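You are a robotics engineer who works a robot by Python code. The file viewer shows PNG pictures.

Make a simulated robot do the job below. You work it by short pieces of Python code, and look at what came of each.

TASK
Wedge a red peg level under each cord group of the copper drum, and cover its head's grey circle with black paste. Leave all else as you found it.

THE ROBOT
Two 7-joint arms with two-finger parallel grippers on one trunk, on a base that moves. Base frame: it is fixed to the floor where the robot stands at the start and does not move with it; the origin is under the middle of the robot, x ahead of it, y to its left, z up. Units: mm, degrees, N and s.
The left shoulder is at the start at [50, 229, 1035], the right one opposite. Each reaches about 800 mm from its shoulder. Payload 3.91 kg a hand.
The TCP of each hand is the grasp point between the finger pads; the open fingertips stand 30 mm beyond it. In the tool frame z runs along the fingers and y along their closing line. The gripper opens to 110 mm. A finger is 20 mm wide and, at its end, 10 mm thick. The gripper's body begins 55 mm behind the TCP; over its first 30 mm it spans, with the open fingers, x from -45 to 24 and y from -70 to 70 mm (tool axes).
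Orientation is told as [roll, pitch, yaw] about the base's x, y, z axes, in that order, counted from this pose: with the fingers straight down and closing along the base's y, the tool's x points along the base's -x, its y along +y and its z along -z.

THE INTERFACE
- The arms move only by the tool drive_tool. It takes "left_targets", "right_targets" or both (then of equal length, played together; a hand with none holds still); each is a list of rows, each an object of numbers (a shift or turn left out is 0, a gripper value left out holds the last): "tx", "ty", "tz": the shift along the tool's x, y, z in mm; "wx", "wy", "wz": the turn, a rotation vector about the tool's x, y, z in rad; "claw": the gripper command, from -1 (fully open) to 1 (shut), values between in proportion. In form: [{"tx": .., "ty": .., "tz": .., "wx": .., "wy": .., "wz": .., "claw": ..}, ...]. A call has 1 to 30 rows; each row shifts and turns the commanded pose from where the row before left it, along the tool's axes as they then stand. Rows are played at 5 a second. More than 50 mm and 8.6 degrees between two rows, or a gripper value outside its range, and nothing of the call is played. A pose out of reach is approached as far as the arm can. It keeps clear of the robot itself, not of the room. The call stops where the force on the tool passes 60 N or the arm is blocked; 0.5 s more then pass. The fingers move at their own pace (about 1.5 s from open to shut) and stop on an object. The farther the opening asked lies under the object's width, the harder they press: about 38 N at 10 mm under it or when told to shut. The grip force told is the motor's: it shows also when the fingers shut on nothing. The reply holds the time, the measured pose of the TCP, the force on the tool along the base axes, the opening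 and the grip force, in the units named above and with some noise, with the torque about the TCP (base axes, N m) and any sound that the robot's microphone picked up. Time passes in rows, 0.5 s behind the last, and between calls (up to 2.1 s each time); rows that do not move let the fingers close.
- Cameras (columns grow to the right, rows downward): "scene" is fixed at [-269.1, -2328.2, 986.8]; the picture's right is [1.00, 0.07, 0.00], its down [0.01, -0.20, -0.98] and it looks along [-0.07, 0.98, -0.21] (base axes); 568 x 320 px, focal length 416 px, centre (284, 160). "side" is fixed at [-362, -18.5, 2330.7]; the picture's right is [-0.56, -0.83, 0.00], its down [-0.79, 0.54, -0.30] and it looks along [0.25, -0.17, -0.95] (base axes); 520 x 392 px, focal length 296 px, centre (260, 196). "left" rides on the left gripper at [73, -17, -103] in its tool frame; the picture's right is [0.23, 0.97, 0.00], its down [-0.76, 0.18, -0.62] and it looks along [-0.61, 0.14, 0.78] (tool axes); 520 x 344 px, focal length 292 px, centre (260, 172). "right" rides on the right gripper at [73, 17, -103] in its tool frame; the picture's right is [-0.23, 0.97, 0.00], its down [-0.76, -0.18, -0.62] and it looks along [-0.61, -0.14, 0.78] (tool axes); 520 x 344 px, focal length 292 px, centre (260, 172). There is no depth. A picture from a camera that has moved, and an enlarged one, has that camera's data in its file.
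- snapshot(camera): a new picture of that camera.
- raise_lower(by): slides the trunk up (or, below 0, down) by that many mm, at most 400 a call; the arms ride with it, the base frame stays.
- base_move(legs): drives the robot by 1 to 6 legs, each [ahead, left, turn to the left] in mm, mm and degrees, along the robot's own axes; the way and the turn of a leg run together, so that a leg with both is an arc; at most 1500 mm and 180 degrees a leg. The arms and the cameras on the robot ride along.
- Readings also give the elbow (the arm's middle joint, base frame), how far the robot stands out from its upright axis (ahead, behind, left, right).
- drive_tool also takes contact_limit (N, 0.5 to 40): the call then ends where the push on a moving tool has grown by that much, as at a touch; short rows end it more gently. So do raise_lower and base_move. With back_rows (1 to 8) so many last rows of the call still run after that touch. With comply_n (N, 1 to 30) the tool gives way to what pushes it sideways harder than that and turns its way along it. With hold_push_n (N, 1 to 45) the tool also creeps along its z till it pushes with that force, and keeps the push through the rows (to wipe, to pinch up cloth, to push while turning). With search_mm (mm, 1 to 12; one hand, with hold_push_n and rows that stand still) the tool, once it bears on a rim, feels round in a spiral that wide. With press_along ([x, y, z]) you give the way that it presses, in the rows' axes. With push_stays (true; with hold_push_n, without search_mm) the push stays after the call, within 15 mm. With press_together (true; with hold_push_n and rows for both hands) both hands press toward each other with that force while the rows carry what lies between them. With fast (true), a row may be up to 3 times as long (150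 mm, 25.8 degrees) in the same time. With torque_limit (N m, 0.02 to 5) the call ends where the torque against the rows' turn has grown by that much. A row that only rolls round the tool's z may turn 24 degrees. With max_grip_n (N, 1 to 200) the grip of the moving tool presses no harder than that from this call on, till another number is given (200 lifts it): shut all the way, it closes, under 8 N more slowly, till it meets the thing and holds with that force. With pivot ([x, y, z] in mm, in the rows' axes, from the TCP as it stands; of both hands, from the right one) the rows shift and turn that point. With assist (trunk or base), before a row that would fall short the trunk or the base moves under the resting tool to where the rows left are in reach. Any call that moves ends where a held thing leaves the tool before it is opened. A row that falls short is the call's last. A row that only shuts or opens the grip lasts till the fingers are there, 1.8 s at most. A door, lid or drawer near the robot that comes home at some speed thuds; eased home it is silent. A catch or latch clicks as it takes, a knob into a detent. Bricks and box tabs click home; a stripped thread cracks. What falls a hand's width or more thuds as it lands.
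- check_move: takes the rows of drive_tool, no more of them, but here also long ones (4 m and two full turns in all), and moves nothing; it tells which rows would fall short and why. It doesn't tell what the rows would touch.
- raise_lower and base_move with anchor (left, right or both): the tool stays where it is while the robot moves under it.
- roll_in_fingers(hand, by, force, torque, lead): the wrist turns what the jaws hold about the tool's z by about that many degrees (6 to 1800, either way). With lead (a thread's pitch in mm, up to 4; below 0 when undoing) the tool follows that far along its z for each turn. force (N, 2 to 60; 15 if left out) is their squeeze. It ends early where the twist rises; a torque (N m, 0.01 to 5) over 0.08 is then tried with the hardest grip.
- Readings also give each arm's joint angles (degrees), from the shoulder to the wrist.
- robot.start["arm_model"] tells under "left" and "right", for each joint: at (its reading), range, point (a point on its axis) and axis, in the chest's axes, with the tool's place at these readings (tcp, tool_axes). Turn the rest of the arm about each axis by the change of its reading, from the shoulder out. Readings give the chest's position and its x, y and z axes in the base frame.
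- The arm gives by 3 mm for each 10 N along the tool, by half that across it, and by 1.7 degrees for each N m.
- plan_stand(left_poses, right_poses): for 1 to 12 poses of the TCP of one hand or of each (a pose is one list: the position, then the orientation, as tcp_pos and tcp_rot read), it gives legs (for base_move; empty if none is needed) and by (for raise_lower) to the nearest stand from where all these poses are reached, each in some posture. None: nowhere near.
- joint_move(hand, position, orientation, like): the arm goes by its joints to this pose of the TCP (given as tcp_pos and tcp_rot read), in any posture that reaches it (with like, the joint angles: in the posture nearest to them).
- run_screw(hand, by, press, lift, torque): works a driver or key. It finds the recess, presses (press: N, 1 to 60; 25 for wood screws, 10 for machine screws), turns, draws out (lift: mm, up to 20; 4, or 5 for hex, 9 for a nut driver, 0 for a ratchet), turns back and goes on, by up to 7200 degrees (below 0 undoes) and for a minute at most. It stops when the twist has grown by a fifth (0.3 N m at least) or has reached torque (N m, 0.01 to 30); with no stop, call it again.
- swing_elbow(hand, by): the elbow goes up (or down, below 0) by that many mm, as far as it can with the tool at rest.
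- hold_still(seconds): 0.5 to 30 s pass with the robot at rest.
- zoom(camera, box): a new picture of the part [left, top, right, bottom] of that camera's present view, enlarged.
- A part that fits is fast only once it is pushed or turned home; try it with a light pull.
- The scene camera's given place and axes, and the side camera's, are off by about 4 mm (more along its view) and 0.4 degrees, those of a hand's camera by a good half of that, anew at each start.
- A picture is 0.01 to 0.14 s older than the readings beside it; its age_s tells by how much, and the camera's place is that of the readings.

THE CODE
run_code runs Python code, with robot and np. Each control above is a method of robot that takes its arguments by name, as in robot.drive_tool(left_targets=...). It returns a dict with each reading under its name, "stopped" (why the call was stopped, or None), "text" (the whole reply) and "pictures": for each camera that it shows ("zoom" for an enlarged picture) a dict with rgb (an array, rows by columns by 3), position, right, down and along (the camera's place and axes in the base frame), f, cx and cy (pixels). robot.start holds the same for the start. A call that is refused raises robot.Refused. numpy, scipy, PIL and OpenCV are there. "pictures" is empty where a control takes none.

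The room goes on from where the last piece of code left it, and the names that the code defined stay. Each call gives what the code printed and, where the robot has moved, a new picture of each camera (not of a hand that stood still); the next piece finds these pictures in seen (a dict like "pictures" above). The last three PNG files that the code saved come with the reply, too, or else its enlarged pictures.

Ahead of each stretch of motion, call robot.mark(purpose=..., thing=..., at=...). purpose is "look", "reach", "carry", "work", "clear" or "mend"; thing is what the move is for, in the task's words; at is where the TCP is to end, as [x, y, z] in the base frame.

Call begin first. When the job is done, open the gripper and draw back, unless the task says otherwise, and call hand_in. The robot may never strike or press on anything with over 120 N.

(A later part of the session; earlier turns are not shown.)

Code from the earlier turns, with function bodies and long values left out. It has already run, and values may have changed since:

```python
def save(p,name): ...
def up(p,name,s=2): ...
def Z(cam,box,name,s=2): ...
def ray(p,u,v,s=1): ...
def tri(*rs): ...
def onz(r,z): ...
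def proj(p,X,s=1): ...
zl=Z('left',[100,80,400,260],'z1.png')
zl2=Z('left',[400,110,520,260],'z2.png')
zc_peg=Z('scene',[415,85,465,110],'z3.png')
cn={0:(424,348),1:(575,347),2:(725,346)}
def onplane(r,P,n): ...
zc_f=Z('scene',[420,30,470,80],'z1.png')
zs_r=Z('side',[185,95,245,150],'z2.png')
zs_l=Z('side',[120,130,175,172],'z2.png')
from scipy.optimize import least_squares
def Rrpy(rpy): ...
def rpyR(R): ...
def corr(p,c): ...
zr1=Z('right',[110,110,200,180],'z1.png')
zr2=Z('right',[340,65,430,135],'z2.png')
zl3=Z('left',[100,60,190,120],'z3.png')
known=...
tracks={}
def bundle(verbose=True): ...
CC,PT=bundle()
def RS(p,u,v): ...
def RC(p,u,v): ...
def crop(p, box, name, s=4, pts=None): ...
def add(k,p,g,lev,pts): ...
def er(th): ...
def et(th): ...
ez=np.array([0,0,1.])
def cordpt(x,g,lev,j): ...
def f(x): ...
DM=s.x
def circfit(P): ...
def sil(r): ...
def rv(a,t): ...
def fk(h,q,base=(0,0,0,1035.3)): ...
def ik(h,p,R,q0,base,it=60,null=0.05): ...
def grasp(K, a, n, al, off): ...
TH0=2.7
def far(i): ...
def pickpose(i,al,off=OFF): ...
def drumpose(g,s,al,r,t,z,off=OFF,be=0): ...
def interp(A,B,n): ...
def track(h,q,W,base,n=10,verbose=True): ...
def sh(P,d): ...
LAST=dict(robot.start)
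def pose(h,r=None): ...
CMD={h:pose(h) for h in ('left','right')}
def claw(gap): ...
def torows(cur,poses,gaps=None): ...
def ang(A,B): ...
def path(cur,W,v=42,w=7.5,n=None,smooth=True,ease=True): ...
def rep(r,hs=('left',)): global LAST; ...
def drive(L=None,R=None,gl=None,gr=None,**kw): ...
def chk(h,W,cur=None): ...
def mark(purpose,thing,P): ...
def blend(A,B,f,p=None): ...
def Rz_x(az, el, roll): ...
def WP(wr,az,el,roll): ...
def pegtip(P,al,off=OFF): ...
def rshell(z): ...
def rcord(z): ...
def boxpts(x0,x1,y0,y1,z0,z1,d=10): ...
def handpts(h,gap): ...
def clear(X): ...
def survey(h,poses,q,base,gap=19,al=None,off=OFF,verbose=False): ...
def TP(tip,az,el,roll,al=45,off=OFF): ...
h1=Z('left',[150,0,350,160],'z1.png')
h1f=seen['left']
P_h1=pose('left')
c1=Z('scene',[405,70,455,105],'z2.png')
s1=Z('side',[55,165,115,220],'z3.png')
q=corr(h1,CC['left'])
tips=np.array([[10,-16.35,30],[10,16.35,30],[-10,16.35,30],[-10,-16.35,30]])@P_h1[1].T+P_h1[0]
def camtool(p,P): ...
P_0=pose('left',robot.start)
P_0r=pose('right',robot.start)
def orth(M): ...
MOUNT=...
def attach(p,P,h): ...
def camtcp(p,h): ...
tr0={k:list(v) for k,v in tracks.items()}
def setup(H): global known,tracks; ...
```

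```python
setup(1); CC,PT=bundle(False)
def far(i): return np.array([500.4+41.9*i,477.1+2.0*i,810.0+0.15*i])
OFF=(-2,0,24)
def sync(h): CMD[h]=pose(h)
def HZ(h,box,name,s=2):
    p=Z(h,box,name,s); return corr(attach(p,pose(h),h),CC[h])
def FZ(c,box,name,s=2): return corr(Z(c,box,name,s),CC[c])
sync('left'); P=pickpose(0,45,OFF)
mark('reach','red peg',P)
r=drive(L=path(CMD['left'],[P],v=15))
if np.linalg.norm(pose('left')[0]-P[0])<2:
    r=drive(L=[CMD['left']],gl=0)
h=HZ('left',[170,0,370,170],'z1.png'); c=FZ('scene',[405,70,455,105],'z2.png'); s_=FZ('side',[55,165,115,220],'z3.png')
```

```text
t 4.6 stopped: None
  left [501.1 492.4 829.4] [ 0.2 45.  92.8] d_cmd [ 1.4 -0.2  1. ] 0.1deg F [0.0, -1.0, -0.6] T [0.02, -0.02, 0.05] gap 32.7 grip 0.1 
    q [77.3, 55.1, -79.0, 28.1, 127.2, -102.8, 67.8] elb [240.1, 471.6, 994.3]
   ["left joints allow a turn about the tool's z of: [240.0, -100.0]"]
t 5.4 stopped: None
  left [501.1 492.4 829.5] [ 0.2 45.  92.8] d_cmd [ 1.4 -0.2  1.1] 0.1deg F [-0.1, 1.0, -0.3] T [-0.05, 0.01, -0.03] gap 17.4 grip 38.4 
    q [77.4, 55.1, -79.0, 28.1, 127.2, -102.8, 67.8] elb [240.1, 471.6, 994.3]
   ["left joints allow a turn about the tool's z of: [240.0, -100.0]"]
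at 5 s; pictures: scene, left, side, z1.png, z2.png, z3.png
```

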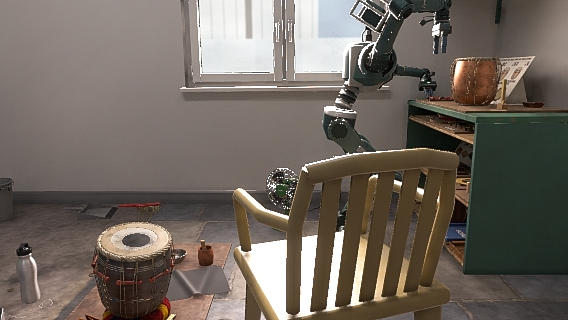

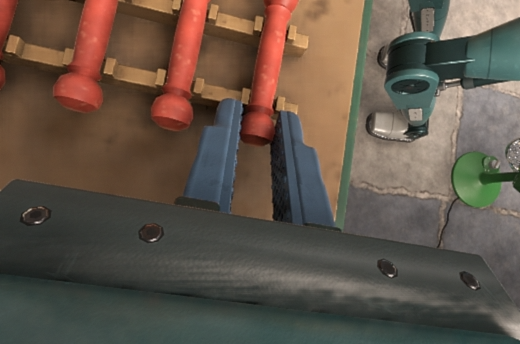

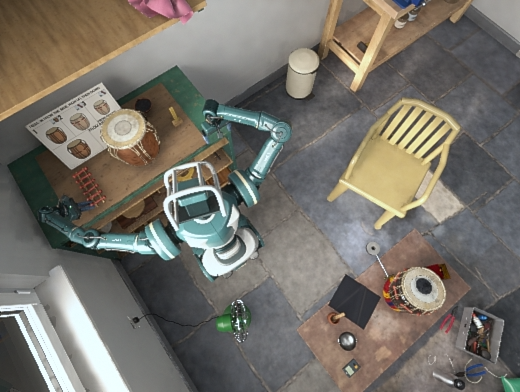

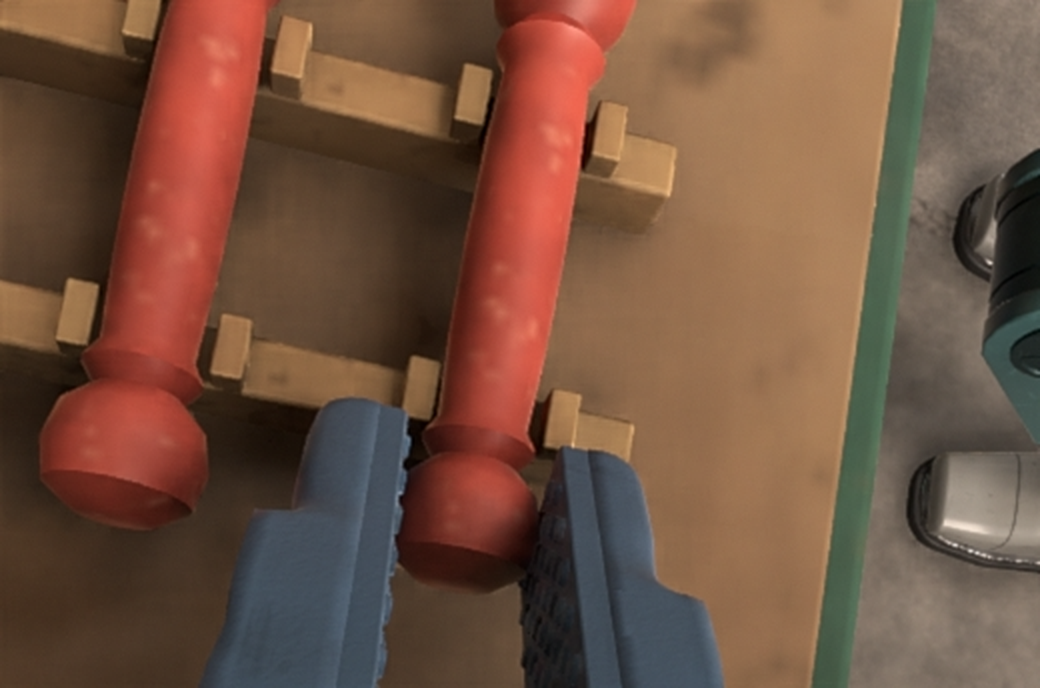

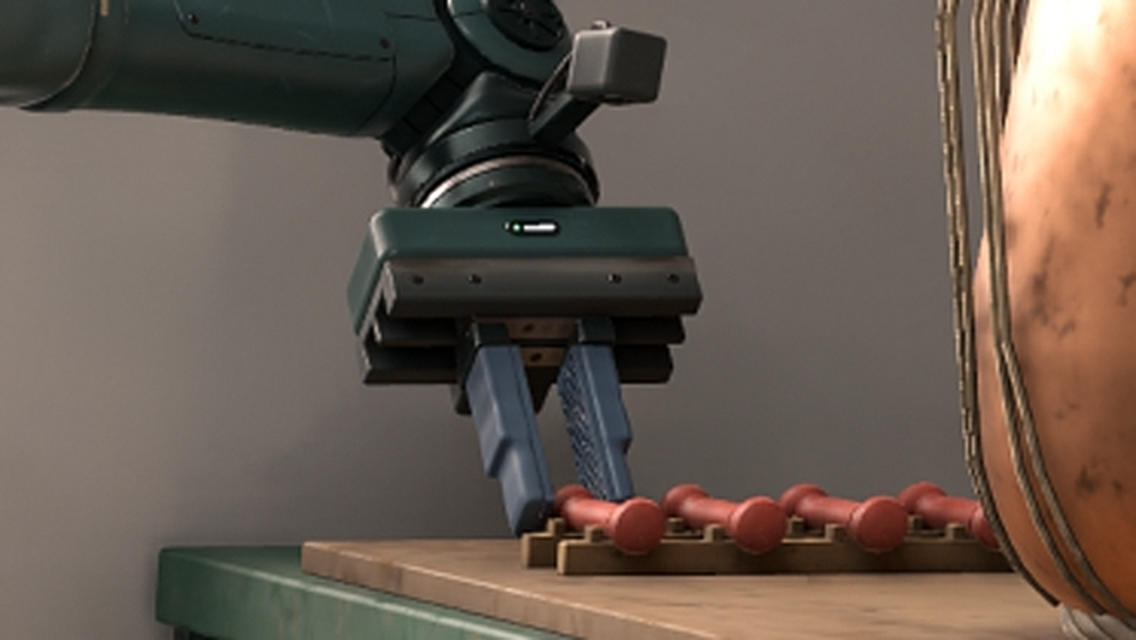

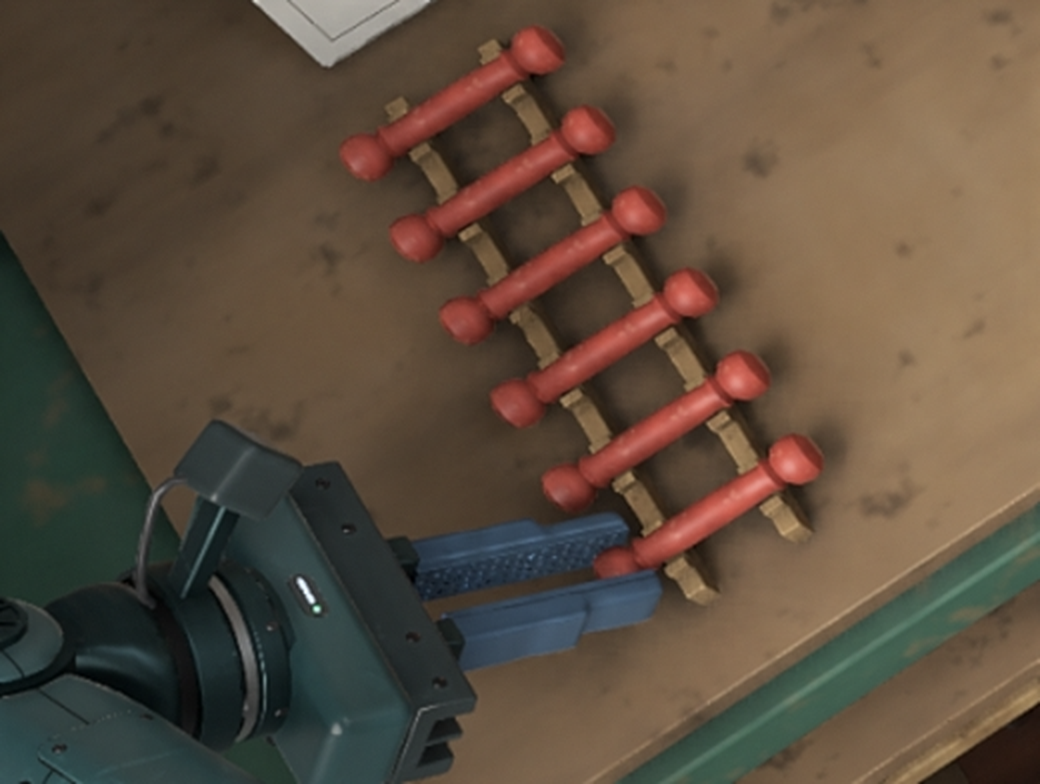

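```python
Pg=pose('left'); print('knob in tool',Pg[1].T@(far(0)-Pg[0]), 'camtcp-reading',camtcp(seen['left'],'left')[0]-Pg[0])
hg=h
mark('carry','red peg',sh(Pg,[0,0,100]))
r=robot.raise_lower(by=100); CMD['left']=sh(CMD['left'],[0,0,100]); rep(r); sync('left'); sync('right')
h=HZ('left',[170,0,370,170],'z1.png'); c=FZ('scene',[405,55,455,90],'z2.png'); s_=FZ('side',[45,160,105,215],'z3.png')
def base(): return (LAST['chest position'][0],LAST['chest position'][1],LAST['robot x, y, heading'][2],LAST['chest position'][2])
print(base())
```

```text
knob in tool [-3.   1.4 24.6] camtcp-reading [-0.2  0.7 -0.7]
t 7.2 stopped: None
  left [500.3 493.3 929. ] [ 0.2 45.  92.8] d_cmd [0.6 0.7 0.6] 0.1deg F [-0.1, -1.2, 0.1] T [0.01, -0.03, 0.01] gap 17.4 grip 38.2 
    q [78.2, 55.4, -81.8, 28.7, 129.2, -102.2, 67.7] elb [238.2, 473.2, 1099.7]
(0.6, 1.0, -0.0, 1134.3)
at 7 s; pictures: scene, right, left, side, z1.png, z2.png, z3.png
```

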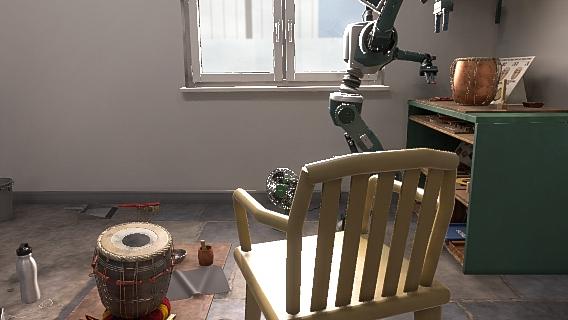

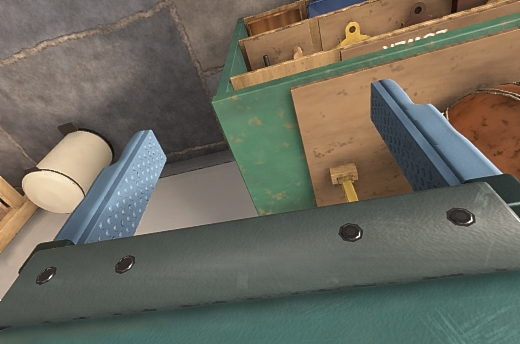

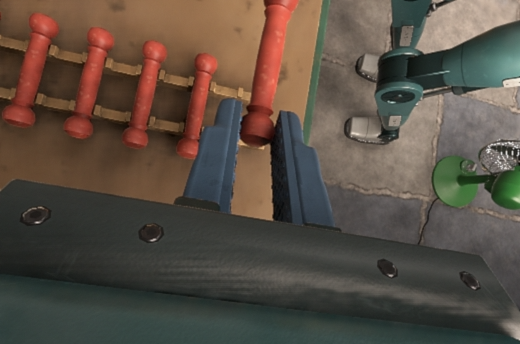

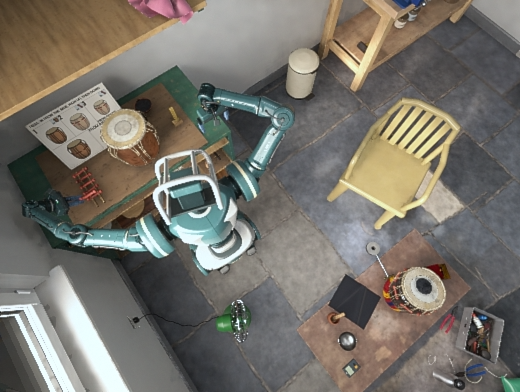

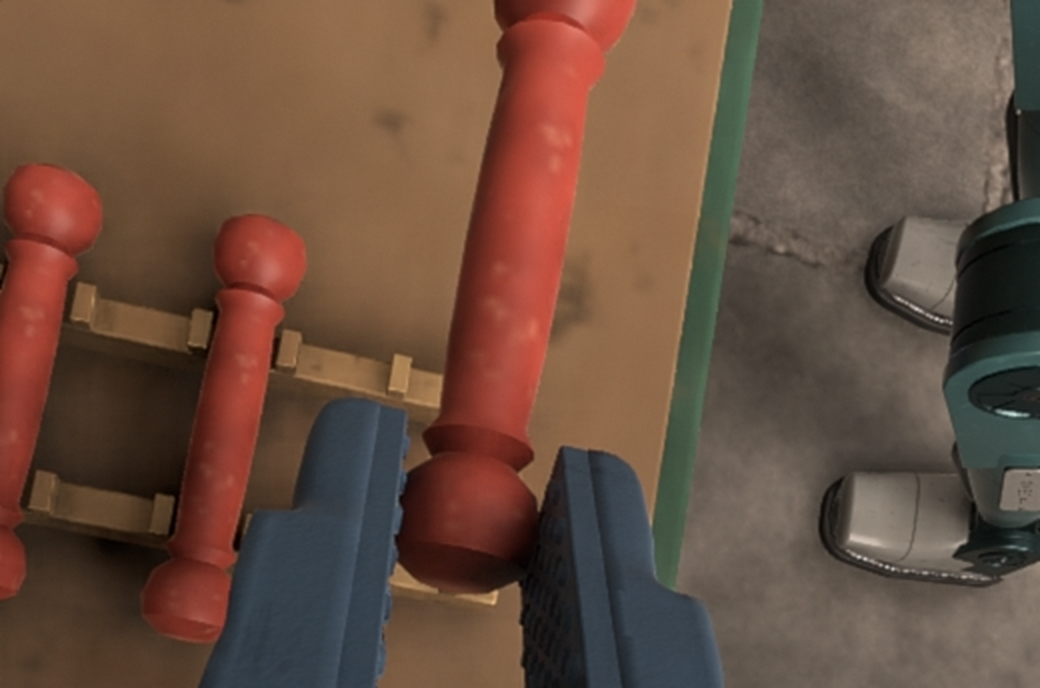

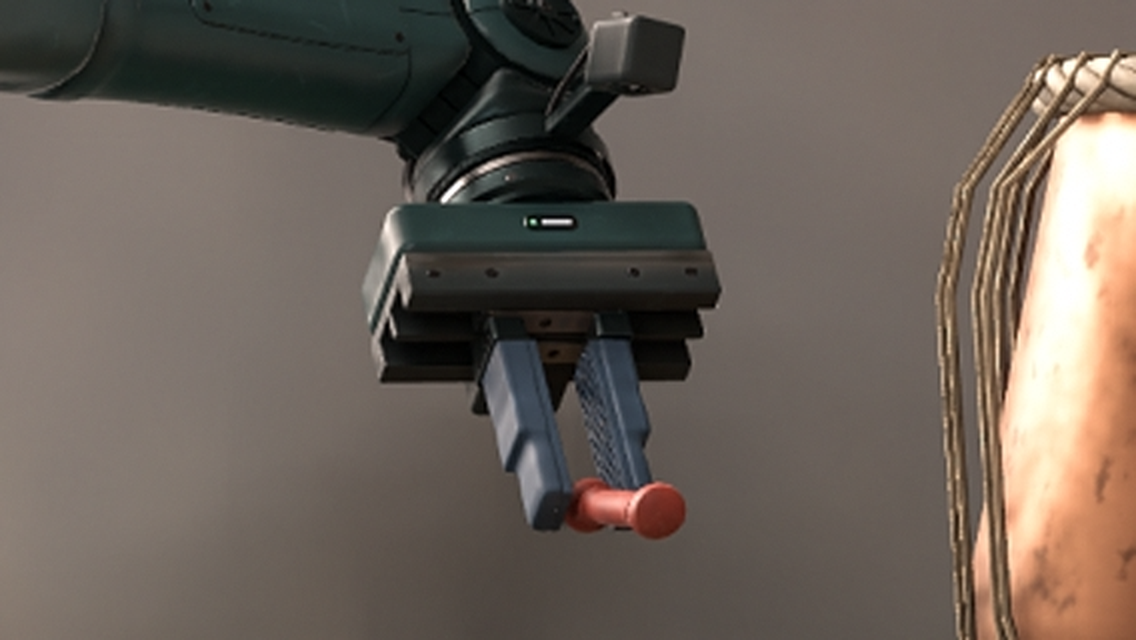

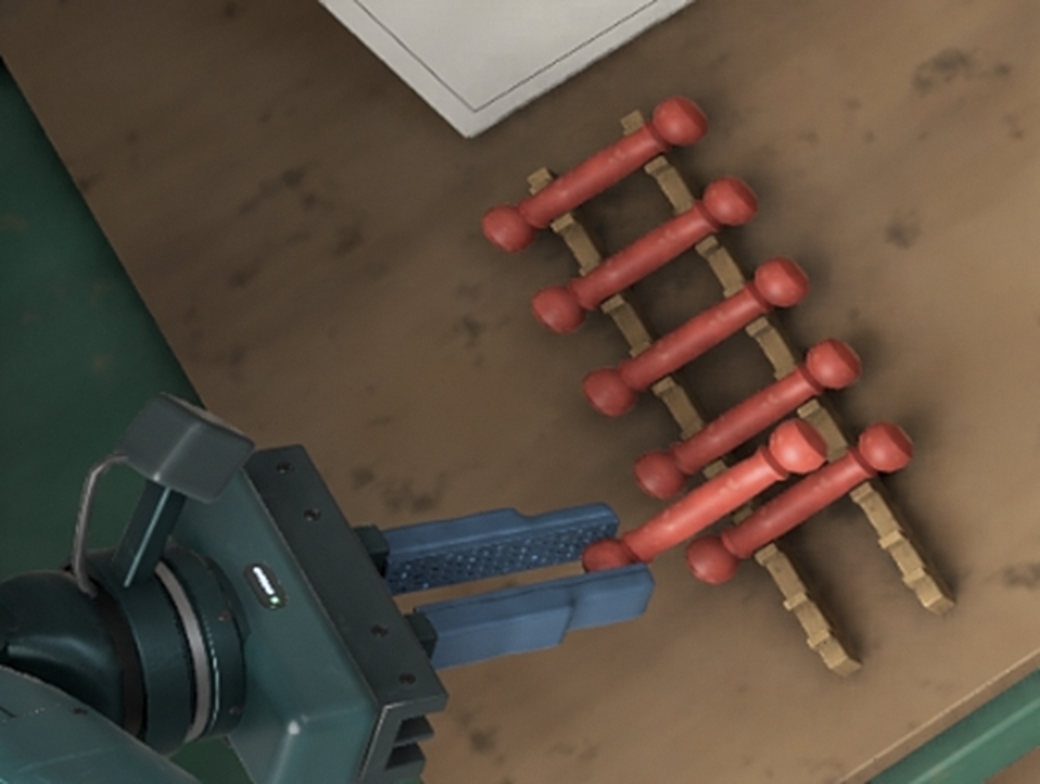

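```python
Pn=pose('left')
def totool(P,X): return P[1].T@(X-P[0])
Kf=tri(ray(c,657,510,2),ray(s_,797,446,2)); print('free knob',Kf,totool(Pn,Kf[0]))
Kh=tri(ray(c,590,505,2),ray(h,469,518,2)); print('held knob',Kh,totool(Pn,Kh[0]))
s=least_squares(f,DM); DM=s.x; print(DM); C=np.array([DM[0],DM[1],0])
sd=FZ('side',[92,100,168,172],'z1.png'); cd=FZ('scene',[445,52,505,108],'z2.png')
def cordmodel(gs=range(6)):
    return np.array([C+er(TH0+60*g)*rcord(z)+et(TH0+60*g)*t+ez*z for g in gs for t in(-18,-11.5,11.5,18) for z in (1014,983,940,895)])
crop(sd,(150,60,900,760),'z1.png',3,proj(sd,cordmodel([2,3,4,5]),2))
crop(cd,(250,40,900,640),'z2.png',3,proj(cd,cordmodel([2,3,4,5,0]),2))
off0=(-2.5,0,24.5)
tail=[drumpose(4,-1,45,118,80,1000,off0),drumpose(4,-1,45,117,0,1000,off0),drumpose(4,-1,45,120,0,910,off0),drumpose(4,-1,45,150,30,910,off0)]
mid=[TP([485,215,925],-65,35,15),TP([476,68,955],-40,16,42),TP([506,33,985],-10,5,72)]
chk('left',mid+tail)
survey('left',path(CMD['left'],mid+tail[:1]),LAST['left_joint angles'],base(),19,45,verbose=True)
```

```text
free knob (array([504.7, 404.3, 908.6]), [0.17537900383786653, 0.17537900383762958]) [48.6 -0.3 77.4]
held knob (array([500.8, 474.8, 908.2]), [0.2178848233523621, 0.2178848233526952]) [-1.6  0.3 27.8]
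[ 637.3  105.     2.7   11.5   18.   130.2  133.2 1014.5  983.1]
every row is in reach
0 [494.2 469.9 928.8] [ 75.  63. -79.  47. 132. -94.  75.] 0 [ 203.  498. 1097.]
1 [483.7 428.2 928.5] [ 70.  71. -77.  66. 135. -81.  82.] 0 [ 164.  517. 1099.]
2 [473.9 387.8 928.4] [ 67.  76. -76.  80. 137. -69.  86.] 0 [ 138.  526. 1102.]
3 [465.2 348.7 928.3] [ 64.  79. -76.  91. 137. -58.  89.] 0 [ 121.  531. 1105.]
4 [457.4 311.1 928.3] [ 62.  81. -76. 101. 136. -46.  92.] 0 [ 112.  533. 1107.]
5 [450.  272.3 928.9] [ 60.  83. -77. 111. 132. -32.  95.] 0 [ 104.  535. 1108.]
6 [442.4 232.1 930.7] [ 60.  82. -81. 120. 117. -17. 106.] 0 [ 107.  534. 1105.]
7 [436.  195.  933.3] [ 57.  79. -81. 127.  56.  -9. 161.] 0 [ 118.  531. 1094.]
8 [432.  165.5 936.4] [ 18.  69. -41. 131.  31. -20. 172.] 0 [ 103.  514. 1020.]
9 [431.2 147.3 939.9] [  7.  57. -31. 134.  21. -28. 167.] 0 [ 90. 484. 960.]
10 [431.4 134.9 945.4] [  4.  46. -27. 136.  13. -38. 161.] 0 [ 82. 448. 915.]
11 [431.8 125.2 952.5] [  2.  37. -27. 138.   4. -45. 155.] 0 [ 75. 409. 882.]
12 [432.4 116.8 960.5] [  0.  29. -28. 139.  -7. -49. 149.] 0 [ 69. 371. 858.]
13 [433.1 108.4 968.4] [ -1.  21. -30. 138. -17. -51. 145.] 0 [ 63. 334. 842.]
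14 [434.   98.4 975.3] [ -2.  14. -33. 137. -29. -51. 141.] 0 [ 55. 297. 831.]
15 [436.3  87.  981.3] [ -2.   7. -36. 134. -40. -55. 138.] 0 [ 56. 254. 825.]
16 [440.8  75.  987. ] [ -1.  -0. -39. 130. -52. -57. 136.] 0 [ 60. 217. 824.]
17 [446.8  62.5 992.5] [  1.  -5. -41. 125. -63. -60. 137.] 0 [ 68. 187. 827.]
18 [453.8  49.7 997.7] [  3. -10. -44. 119. -72. -64. 138.] 0 [ 82. 164. 832.]
19 [ 457.    43.8 1000. ] [  5. -11. -45. 116. -76. -67. 139.] 0 [ 92. 157. 835.]
n 20 ikerr 0 near: [('fing-cord', 28, 18), ('peg-shell', 13, 19), ('peg-cord', 17, 19)] 
  qmin [ -2. -11. -81.  47. -76. -94.  75.] qmax [ 75.  83. -27. 139. 137.  -9. 172.]
at 7 s; pictures: scene, side, z1.png, z2.png
```

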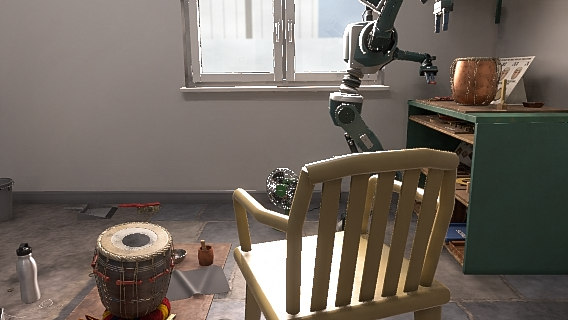

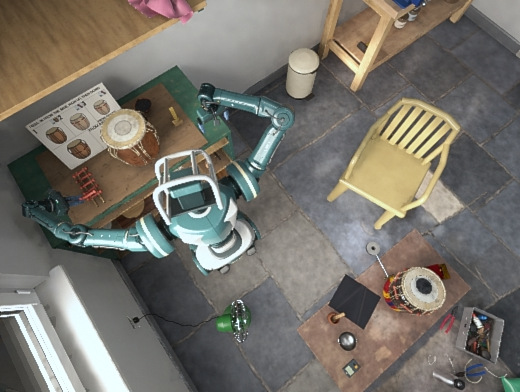

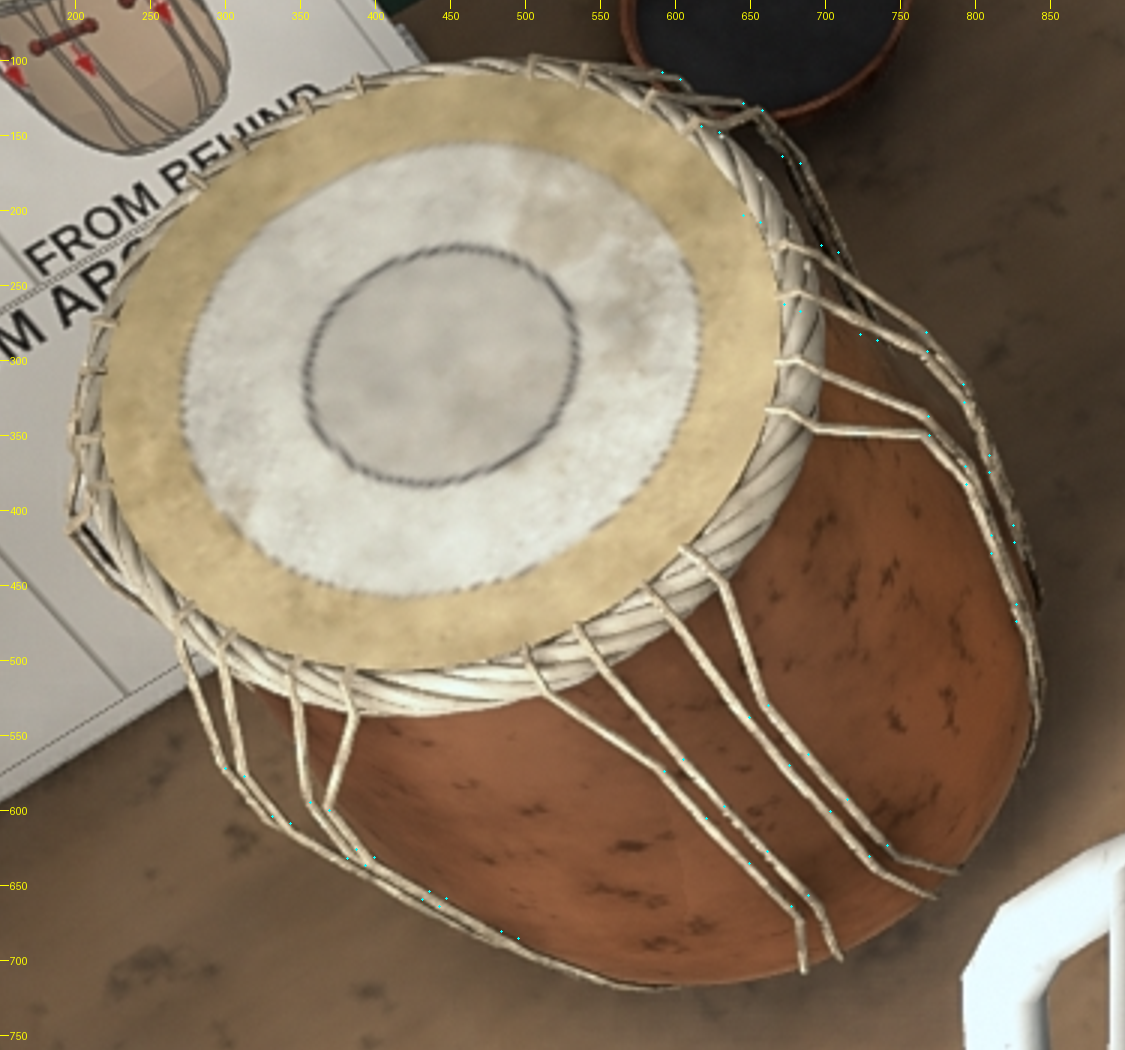

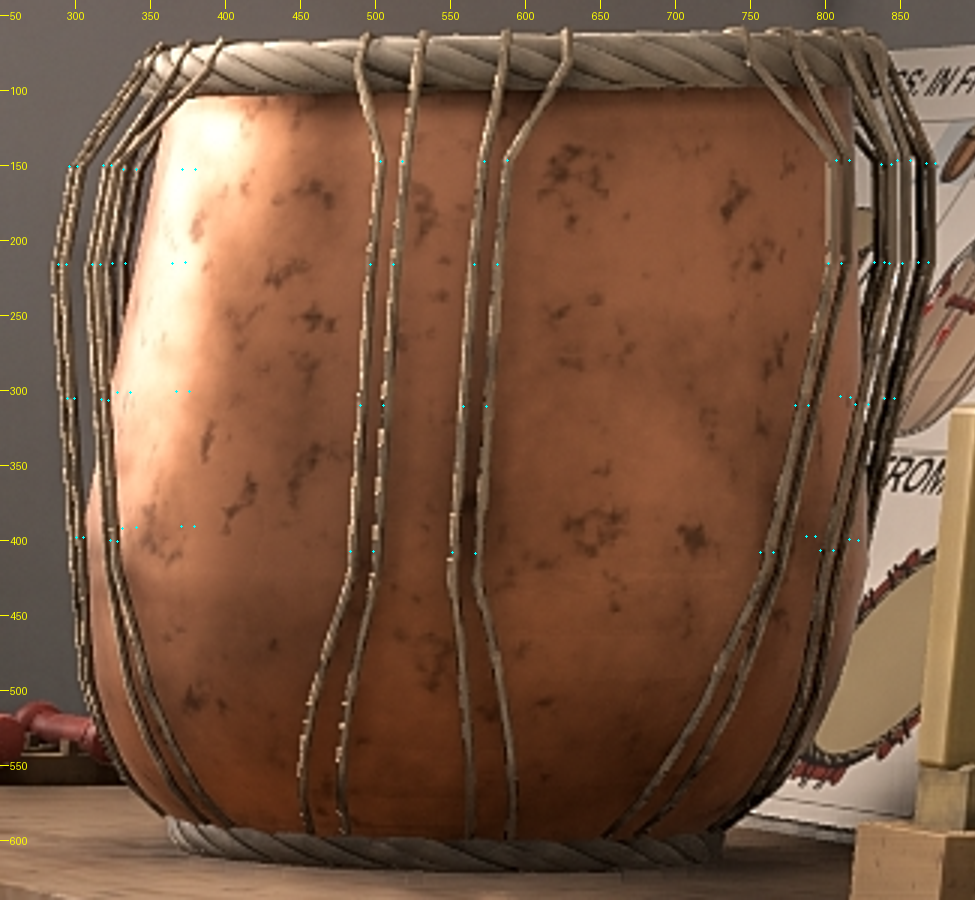

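```python
def rcord(z): return np.interp(z,[792,815,850,883,983,1014,1045,1053],[86,100,112,118.5,133,131,114,110])
off0=(-2.8,0,25.8)
tail=[drumpose(4,-1,45,118,80,998,off0),drumpose(4,-1,45,117.5,0,998,off0),drumpose(4,-1,45,120,0,910,off0),drumpose(4,-1,45,150,30,910,off0)]
for mid in ([TP([485,215,912],-62,46,18),TP([477,70,940],-35,30,45),TP([507,33,978],-8,11,72)],[TP([485,215,912],-62,46,10),TP([477,70,945],-38,32,32),TP([507,33,980],-10,12,66)]):
    chk('left',mid+tail)
    survey('left',path(CMD['left'],mid+tail[:1]),LAST['left_joint angles'],base(),19,45,verbose=True)
```

```text
every row is in reach
0 [494.7 471.6 929.1] [ 76.  63. -80.  47. 131. -93.  75.] 0 [ 203.  498. 1099.]
1 [484.9 432.1 929.7] [ 73.  71. -79.  67. 131. -81.  84.] 0 [ 165.  517. 1103.]
2 [475.5 392.6 930.8] [ 71.  76. -78.  81. 130. -70.  91.] 0 [ 141.  526. 1108.]
3 [466.4 353.3 932.3] [ 70.  79. -79.  94. 126. -60.  99.] 0 [ 126.  531. 1112.]
4 [457.7 314.  933.9] [ 70.  80. -79. 104. 119. -51. 109.] 0 [ 118.  532. 1114.]
5 [448.5 272.1 935.9] [ 70.  81. -81. 115. 107. -40. 121.] 0 [ 113.  534. 1115.]
6 [438.3 226.3 938.9] [ 70.  80. -83. 125.  82. -31. 144.] 0 [ 120.  532. 1111.]
7 [429.9 184.6 942.6] [ 62.  76. -78. 133.  50. -32. 172.] 0 [ 136.  526. 1093.]
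8 [425.9 155.1 946.6] [ 27.  64. -43. 137.  34. -46. 172.] 0 [ 132.  502. 1009.]
9 [426.1 138.8 951.5] [ 22.  54. -39. 140.  21. -56. 170.] 0 [136. 473. 961.]
10 [427.  126.5 957.5] [ 18.  45. -38. 141.   9. -63. 166.] 0 [136. 441. 923.]
11 [428.3 116.5 964.1] [ 15.  37. -39. 141.  -3. -68. 161.] 0 [133. 407. 893.]
12 [430.1 107.1 970.7] [ 13.  30. -41. 140. -15. -70. 157.] 0 [128. 375. 871.]
13 [432.1  96.6 976.6] [ 11.  24. -44. 138. -27. -69. 154.] 0 [122. 345. 855.]
14 [435.1  84.8 981.8] [ 12.  17. -47. 135. -37. -73. 149.] 0 [125. 307. 843.]
15 [439.8  72.8 986.8] [ 12.  11. -49. 131. -47. -76. 146.] 0 [130. 273. 837.]
16 [445.8  60.8 991.6] [ 14.   5. -52. 125. -57. -78. 145.] 0 [136. 244. 836.]
17 [452.6  48.6 996.1] [ 15.   1. -53. 119. -65. -80. 144.] 0 [145. 219. 838.]
18 [455.9  43.1 998. ] [ 16.  -1. -54. 116. -69. -81. 144.] 0 [148. 207. 840.]
n 19 ikerr 0 near: [('fing-cord', 29, 18), ('peg-shell', 14, 18), ('peg-cord', 18, 18)] 
  qmin [ 11.  -1. -83.  47. -69. -93.  75.] qmax [ 76.  81. -38. 141. 131. -31. 172.]
every row is in reach
0 [493.4 471.7 929.1] [ 75.  64. -80.  47. 131. -93.  76.] 0 [ 202.  499. 1099.]
1 [481.5 432.2 929.5] [ 73.  72. -79.  67. 132. -81.  86.] 0 [ 162.  518. 1103.]
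2 [470.4 392.6 930.3] [ 71.  77. -79.  82. 130. -70.  95.] 0 [ 136.  527. 1109.]
3 [460.2 352.9 931.4] [ 70.  80. -79.  95. 127. -59. 104.] 0 [ 120.  532. 1113.]
4 [450.9 313.  932.6] [ 70.  82. -80. 106. 119. -50. 116.] 0 [ 113.  534. 1116.]
5 [441.8 270.1 934.8] [ 70.  82. -81. 116. 108. -40. 129.] 0 [ 110.  534. 1116.]
6 [432.3 222.4 938.7] [ 70.  80. -84. 126.  84. -32. 152.] 0 [ 119.  532. 1112.]
7 [424.6 179.4 943.6] [ 38.  72. -51. 133.  57. -39. 172.] 0 [ 128.  521. 1057.]
8 [421.3 151.  948.5] [ 19.  58. -31. 137.  42. -52. 172.] 0 [124. 486. 975.]
9 [421.9 136.6 953.1] [ 16.  48. -30. 140.  29. -60. 170.] 0 [126. 454. 932.]
10 [423.4 125.9 957.9] [ 13.  40. -30. 141.  17. -66. 165.] 0 [124. 420. 900.]
11 [425.8 117.4 962.9] [ 11.  33. -32. 142.   5. -68. 160.] 0 [119. 389. 876.]
12 [428.6 109.6 968. ] [  9.  27. -34. 141.  -7. -68. 156.] 0 [112. 361. 859.]
13 [431.6 101.3 972.9] [  7.  22. -36. 140. -18. -67. 152.] 0 [103. 335. 847.]
14 [434.7  91.2 977.6] [  7.  16. -40. 137. -29. -67. 149.] 0 [101. 305. 837.]
15 [438.4  80.7 982.3] [  7.  10. -43. 134. -40. -70. 145.] 0 [104. 272. 831.]
16 [442.9  70.  986.9] [  8.   5. -46. 130. -50. -72. 143.] 0 [109. 244. 829.]
17 [447.9  59.1 991.5] [ 10.   1. -48. 124. -59. -74. 143.] 0 [116. 220. 831.]
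18 [453.3  48.1 996. ] [ 11.  -3. -50. 118. -68. -76. 142.] 0 [125. 201. 834.]
19 [455.9  43.1 998. ] [ 12.  -4. -51. 116. -71. -77. 142.] 0 [129. 193. 836.]
n 20 ikerr 0 near: [('fing-cord', 29, 18), ('peg-shell', 14, 19), ('peg-cord', 18, 19)] 
  qmin [  7.  -4. -84.  47. -71. -93.  76.] qmax [ 75.  82. -30. 142. 132. -32. 172.]
at 7 s; pictures: scene, side
```

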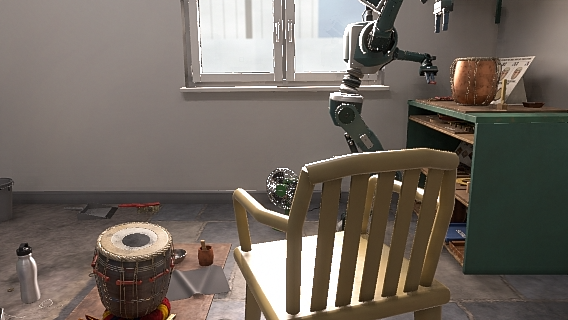

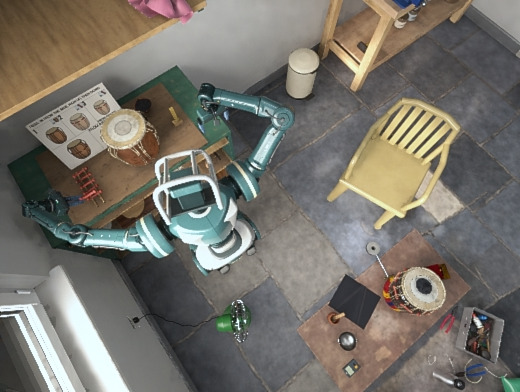

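```python
mid=[TP([480,215,912],-62,44,22),TP([474,68,940],-36,28,48),TP([506,32,978],-8,10,74)]
pp=path(CMD['left'],mid+tail[:1],v=32,w=7)
rr=chk('left',pp); survey('left',pp,LAST['left_joint angles'],base(),19,45,off0)
if 'every row' in rr['text']:
    mark('carry','red peg',tail[0])
    r=drive(L=pp)
    h=HZ('left',[110,0,410,200],'z1.png'); c=FZ('scene',[440,55,490,90],'z2.png'); s_=FZ('side',[122,112,182,162],'z3.png')
```

```text
every row is in reach
n 22 ikerr 0 near: [('fing-cord', 29, 21), ('peg-shell', 12, 21), ('peg-cord', 18, 21)] 
  qmin [ 11.  -2. -82.  44. -69. -95.  74.] qmax [ 76.  82. -40. 141. 132. -27. 172.]
t 12.3 stopped: None
  left [457.3  42.3 997.1] [-90.2   0.2 107.8] d_cmd [ 1.4 -0.8 -0.9] 0.3deg F [-0.3, 0.5, -0.1] T [0.0, 0.0, 0.0] gap 17.4 grip 38.0 
    q [18.6, 0.6, -55.4, 115.2, -67.0, -83.8, 145.8] elb [158.9, 216.7, 845.6]
   ["left joints allow a turn about the tool's z of: [340.0, -20.0]"]
at 12 s; pictures: scene, left, side, z1.png, z2.png, z3.png
```

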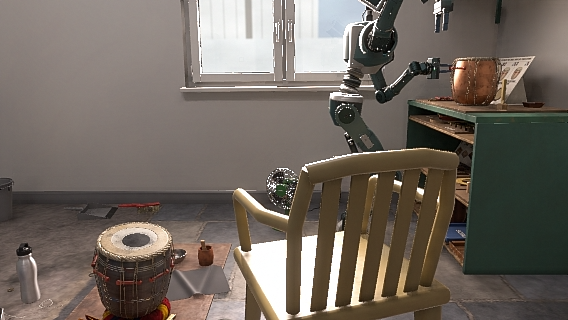

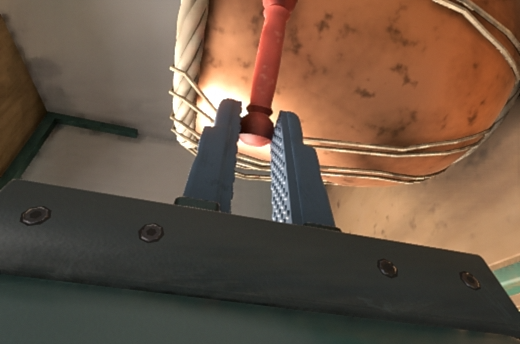

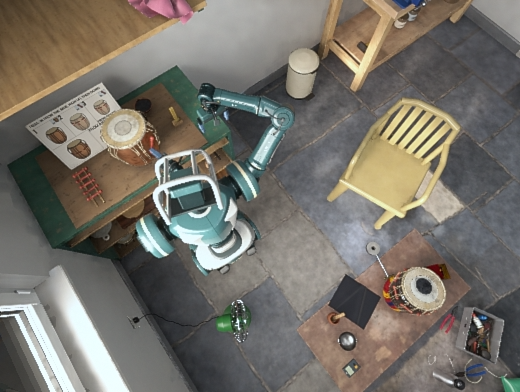

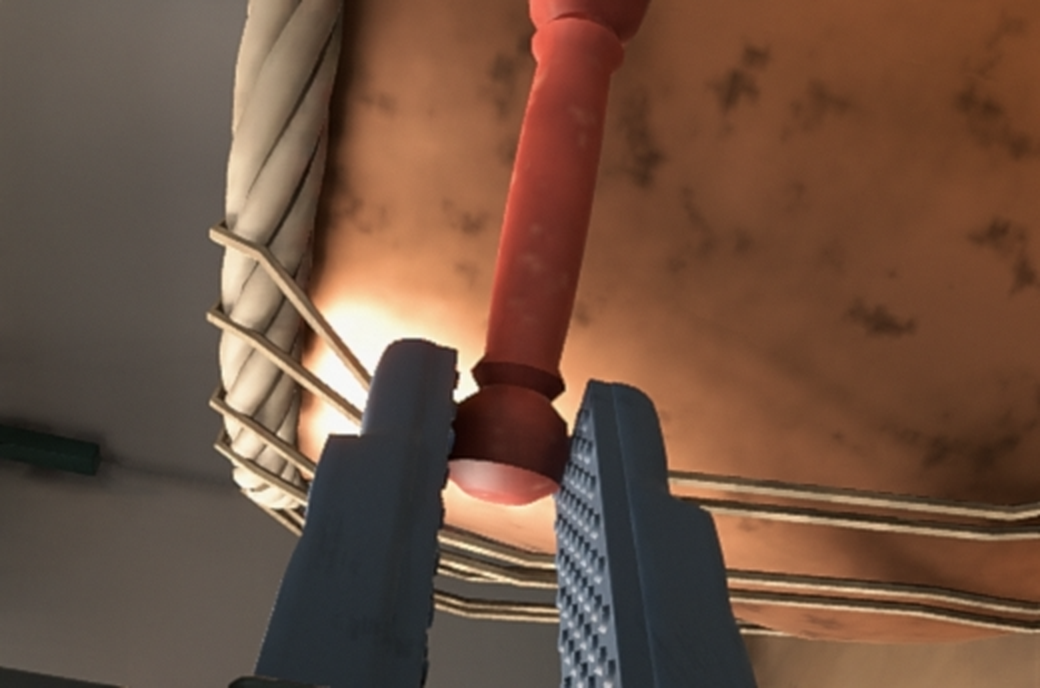

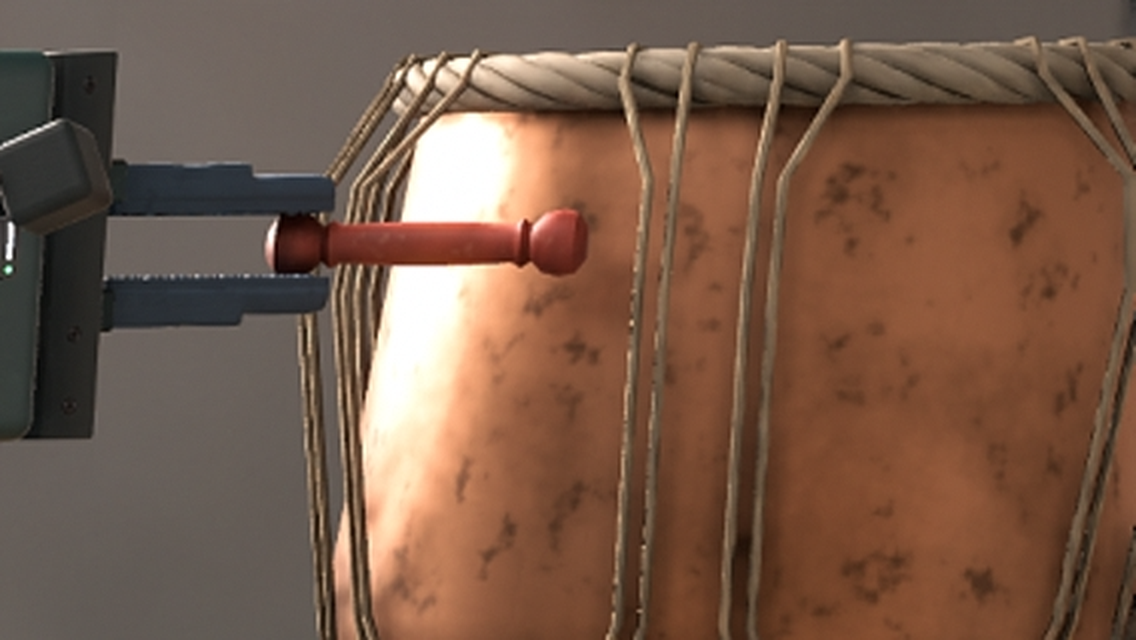

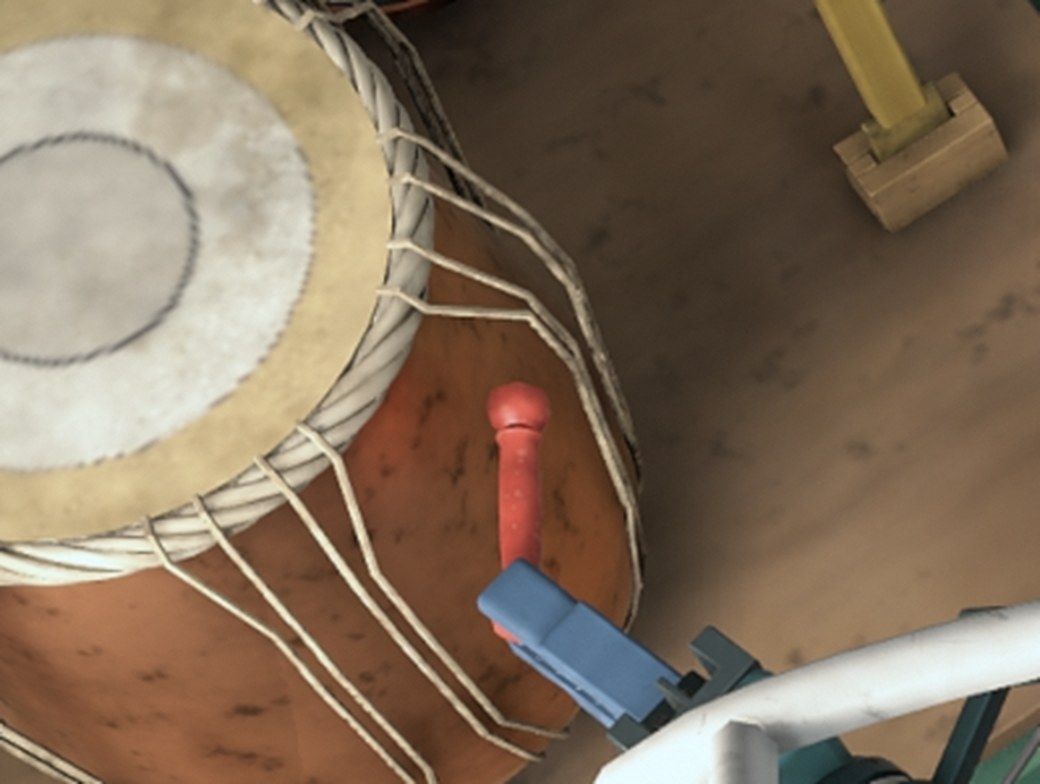

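```python
def dr(X,g): V=np.array(X)-C; return np.array([V@er(TH0+60*g),V@et(TH0+60*g),V[2]])
Pn=pose('left')
Kf=tri(ray(c,558,242,2),ray(s_,519,407,2)); print(Kf,dr(Kf[0],4),totool(Pn,Kf[0]))
Kh=tri(ray(c,294,243,2),ray(h,510,447,2)); print(Kh,dr(Kh[0],4),totool(Pn,Kh[0]))
print('shaft',dr(onz(ray(s_,520.5,555,2),Kf[0][2]),4))
print('camtcp-reading',camtcp(seen['left'],'left')[0]-Pn[0])
print('finger top corners',[totool(Pn,onz(ray(s_,*uv,2),Kf[0][2]+17)) for uv in [(519,558),(475,600)]])
# cord kinks group 4 by side cam at known z
print([dr(onz(ray(s_,*uv,2),z),4) for uv,z in [((531,316),1014.5),((531,297),1014.5),((531,240),1014.5),((531,221),1014.5),((571,359),983),((573,343),983),((572,283),983),((572,265),983)]])
print([ (round(a,1),b) for a,b in [sil(ray(c,*uv,2)) for uv in [(417,130),(403,215),(385,310),(366,400),(345,510)]]])
```

```text
(array([545.2,  17.1, 997.7]), [0.8798540885794179, 0.8798540885796823]) [120.4 -41.5 997.7] [50.9 -0.1 76. ]
(array([479.1,  49.2, 997.2]), [0.018209458290627464, 0.018209458290741064]) [ 122.2 -115.1  997.2] [ 0.1 -0.  22.8]
shaft [119.6 -93.7 997.7]
camtcp-reading [ 0.8 -1.4  0.2]
finger top corners [array([  9.8, -17.4,  28.7]), array([ -9.2, -17.5,  29.5])]
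[array([ 130.2,  -18.2, 1014.5]), array([ 130.3,  -11.3, 1014.5]), array([ 130.7,    9.6, 1014.5]), array([ 130.8,   16.5, 1014.5]), array([132.4, -16.3, 983. ]), array([133.2, -10.4, 983. ]), array([133.3,  11.9, 983. ]), array([133.5,  18.6, 983. ])]
[(101.7, 1031.3), (103.6, 1005.9), (106.5, 977.2), (109.8, 949.9), (113.3, 916.4)]
at 12 s; pictures: none, as the robot has not moved
```

```python
def dsh(P,g,r=0,t=0,z=0): return sh(P,er(TH0+60*g)*r+et(TH0+60*g)*t+ez*z)
A=CMD['left']; W=[dsh(A,4,-2.8,10),dsh(A,4,-2.8,78)]
mark('work','red peg',W[-1])
r=drive(L=path(A,W,v=8,smooth=False),contact_limit=4)
h=HZ('left',[110,0,410,200],'z1.png'); c=FZ('scene',[450,55,500,90],'z2.png'); s_=FZ('side',[122,105,182,155],'z3.png')
```

```text
t 15.9 stopped: None
  left [529.4   9.7 996.4] [-90.1   0.2 107.7] d_cmd [ 2.9 -0.1 -1.6] 0.2deg F [-0.9, -1.0, 0.2] T [-0.01, -0.01, -0.02] gap 17.4 grip 37.9 
    q [28.0, -5.6, -51.7, 98.3, -62.9, -79.2, 150.7] elb [206.7, 184.9, 867.3]
   ["left joints allow a turn about the tool's z of: [360.0, -20.0]"]
at 16 s; pictures: scene, left, side, z1.png, z2.png, z3.png
```

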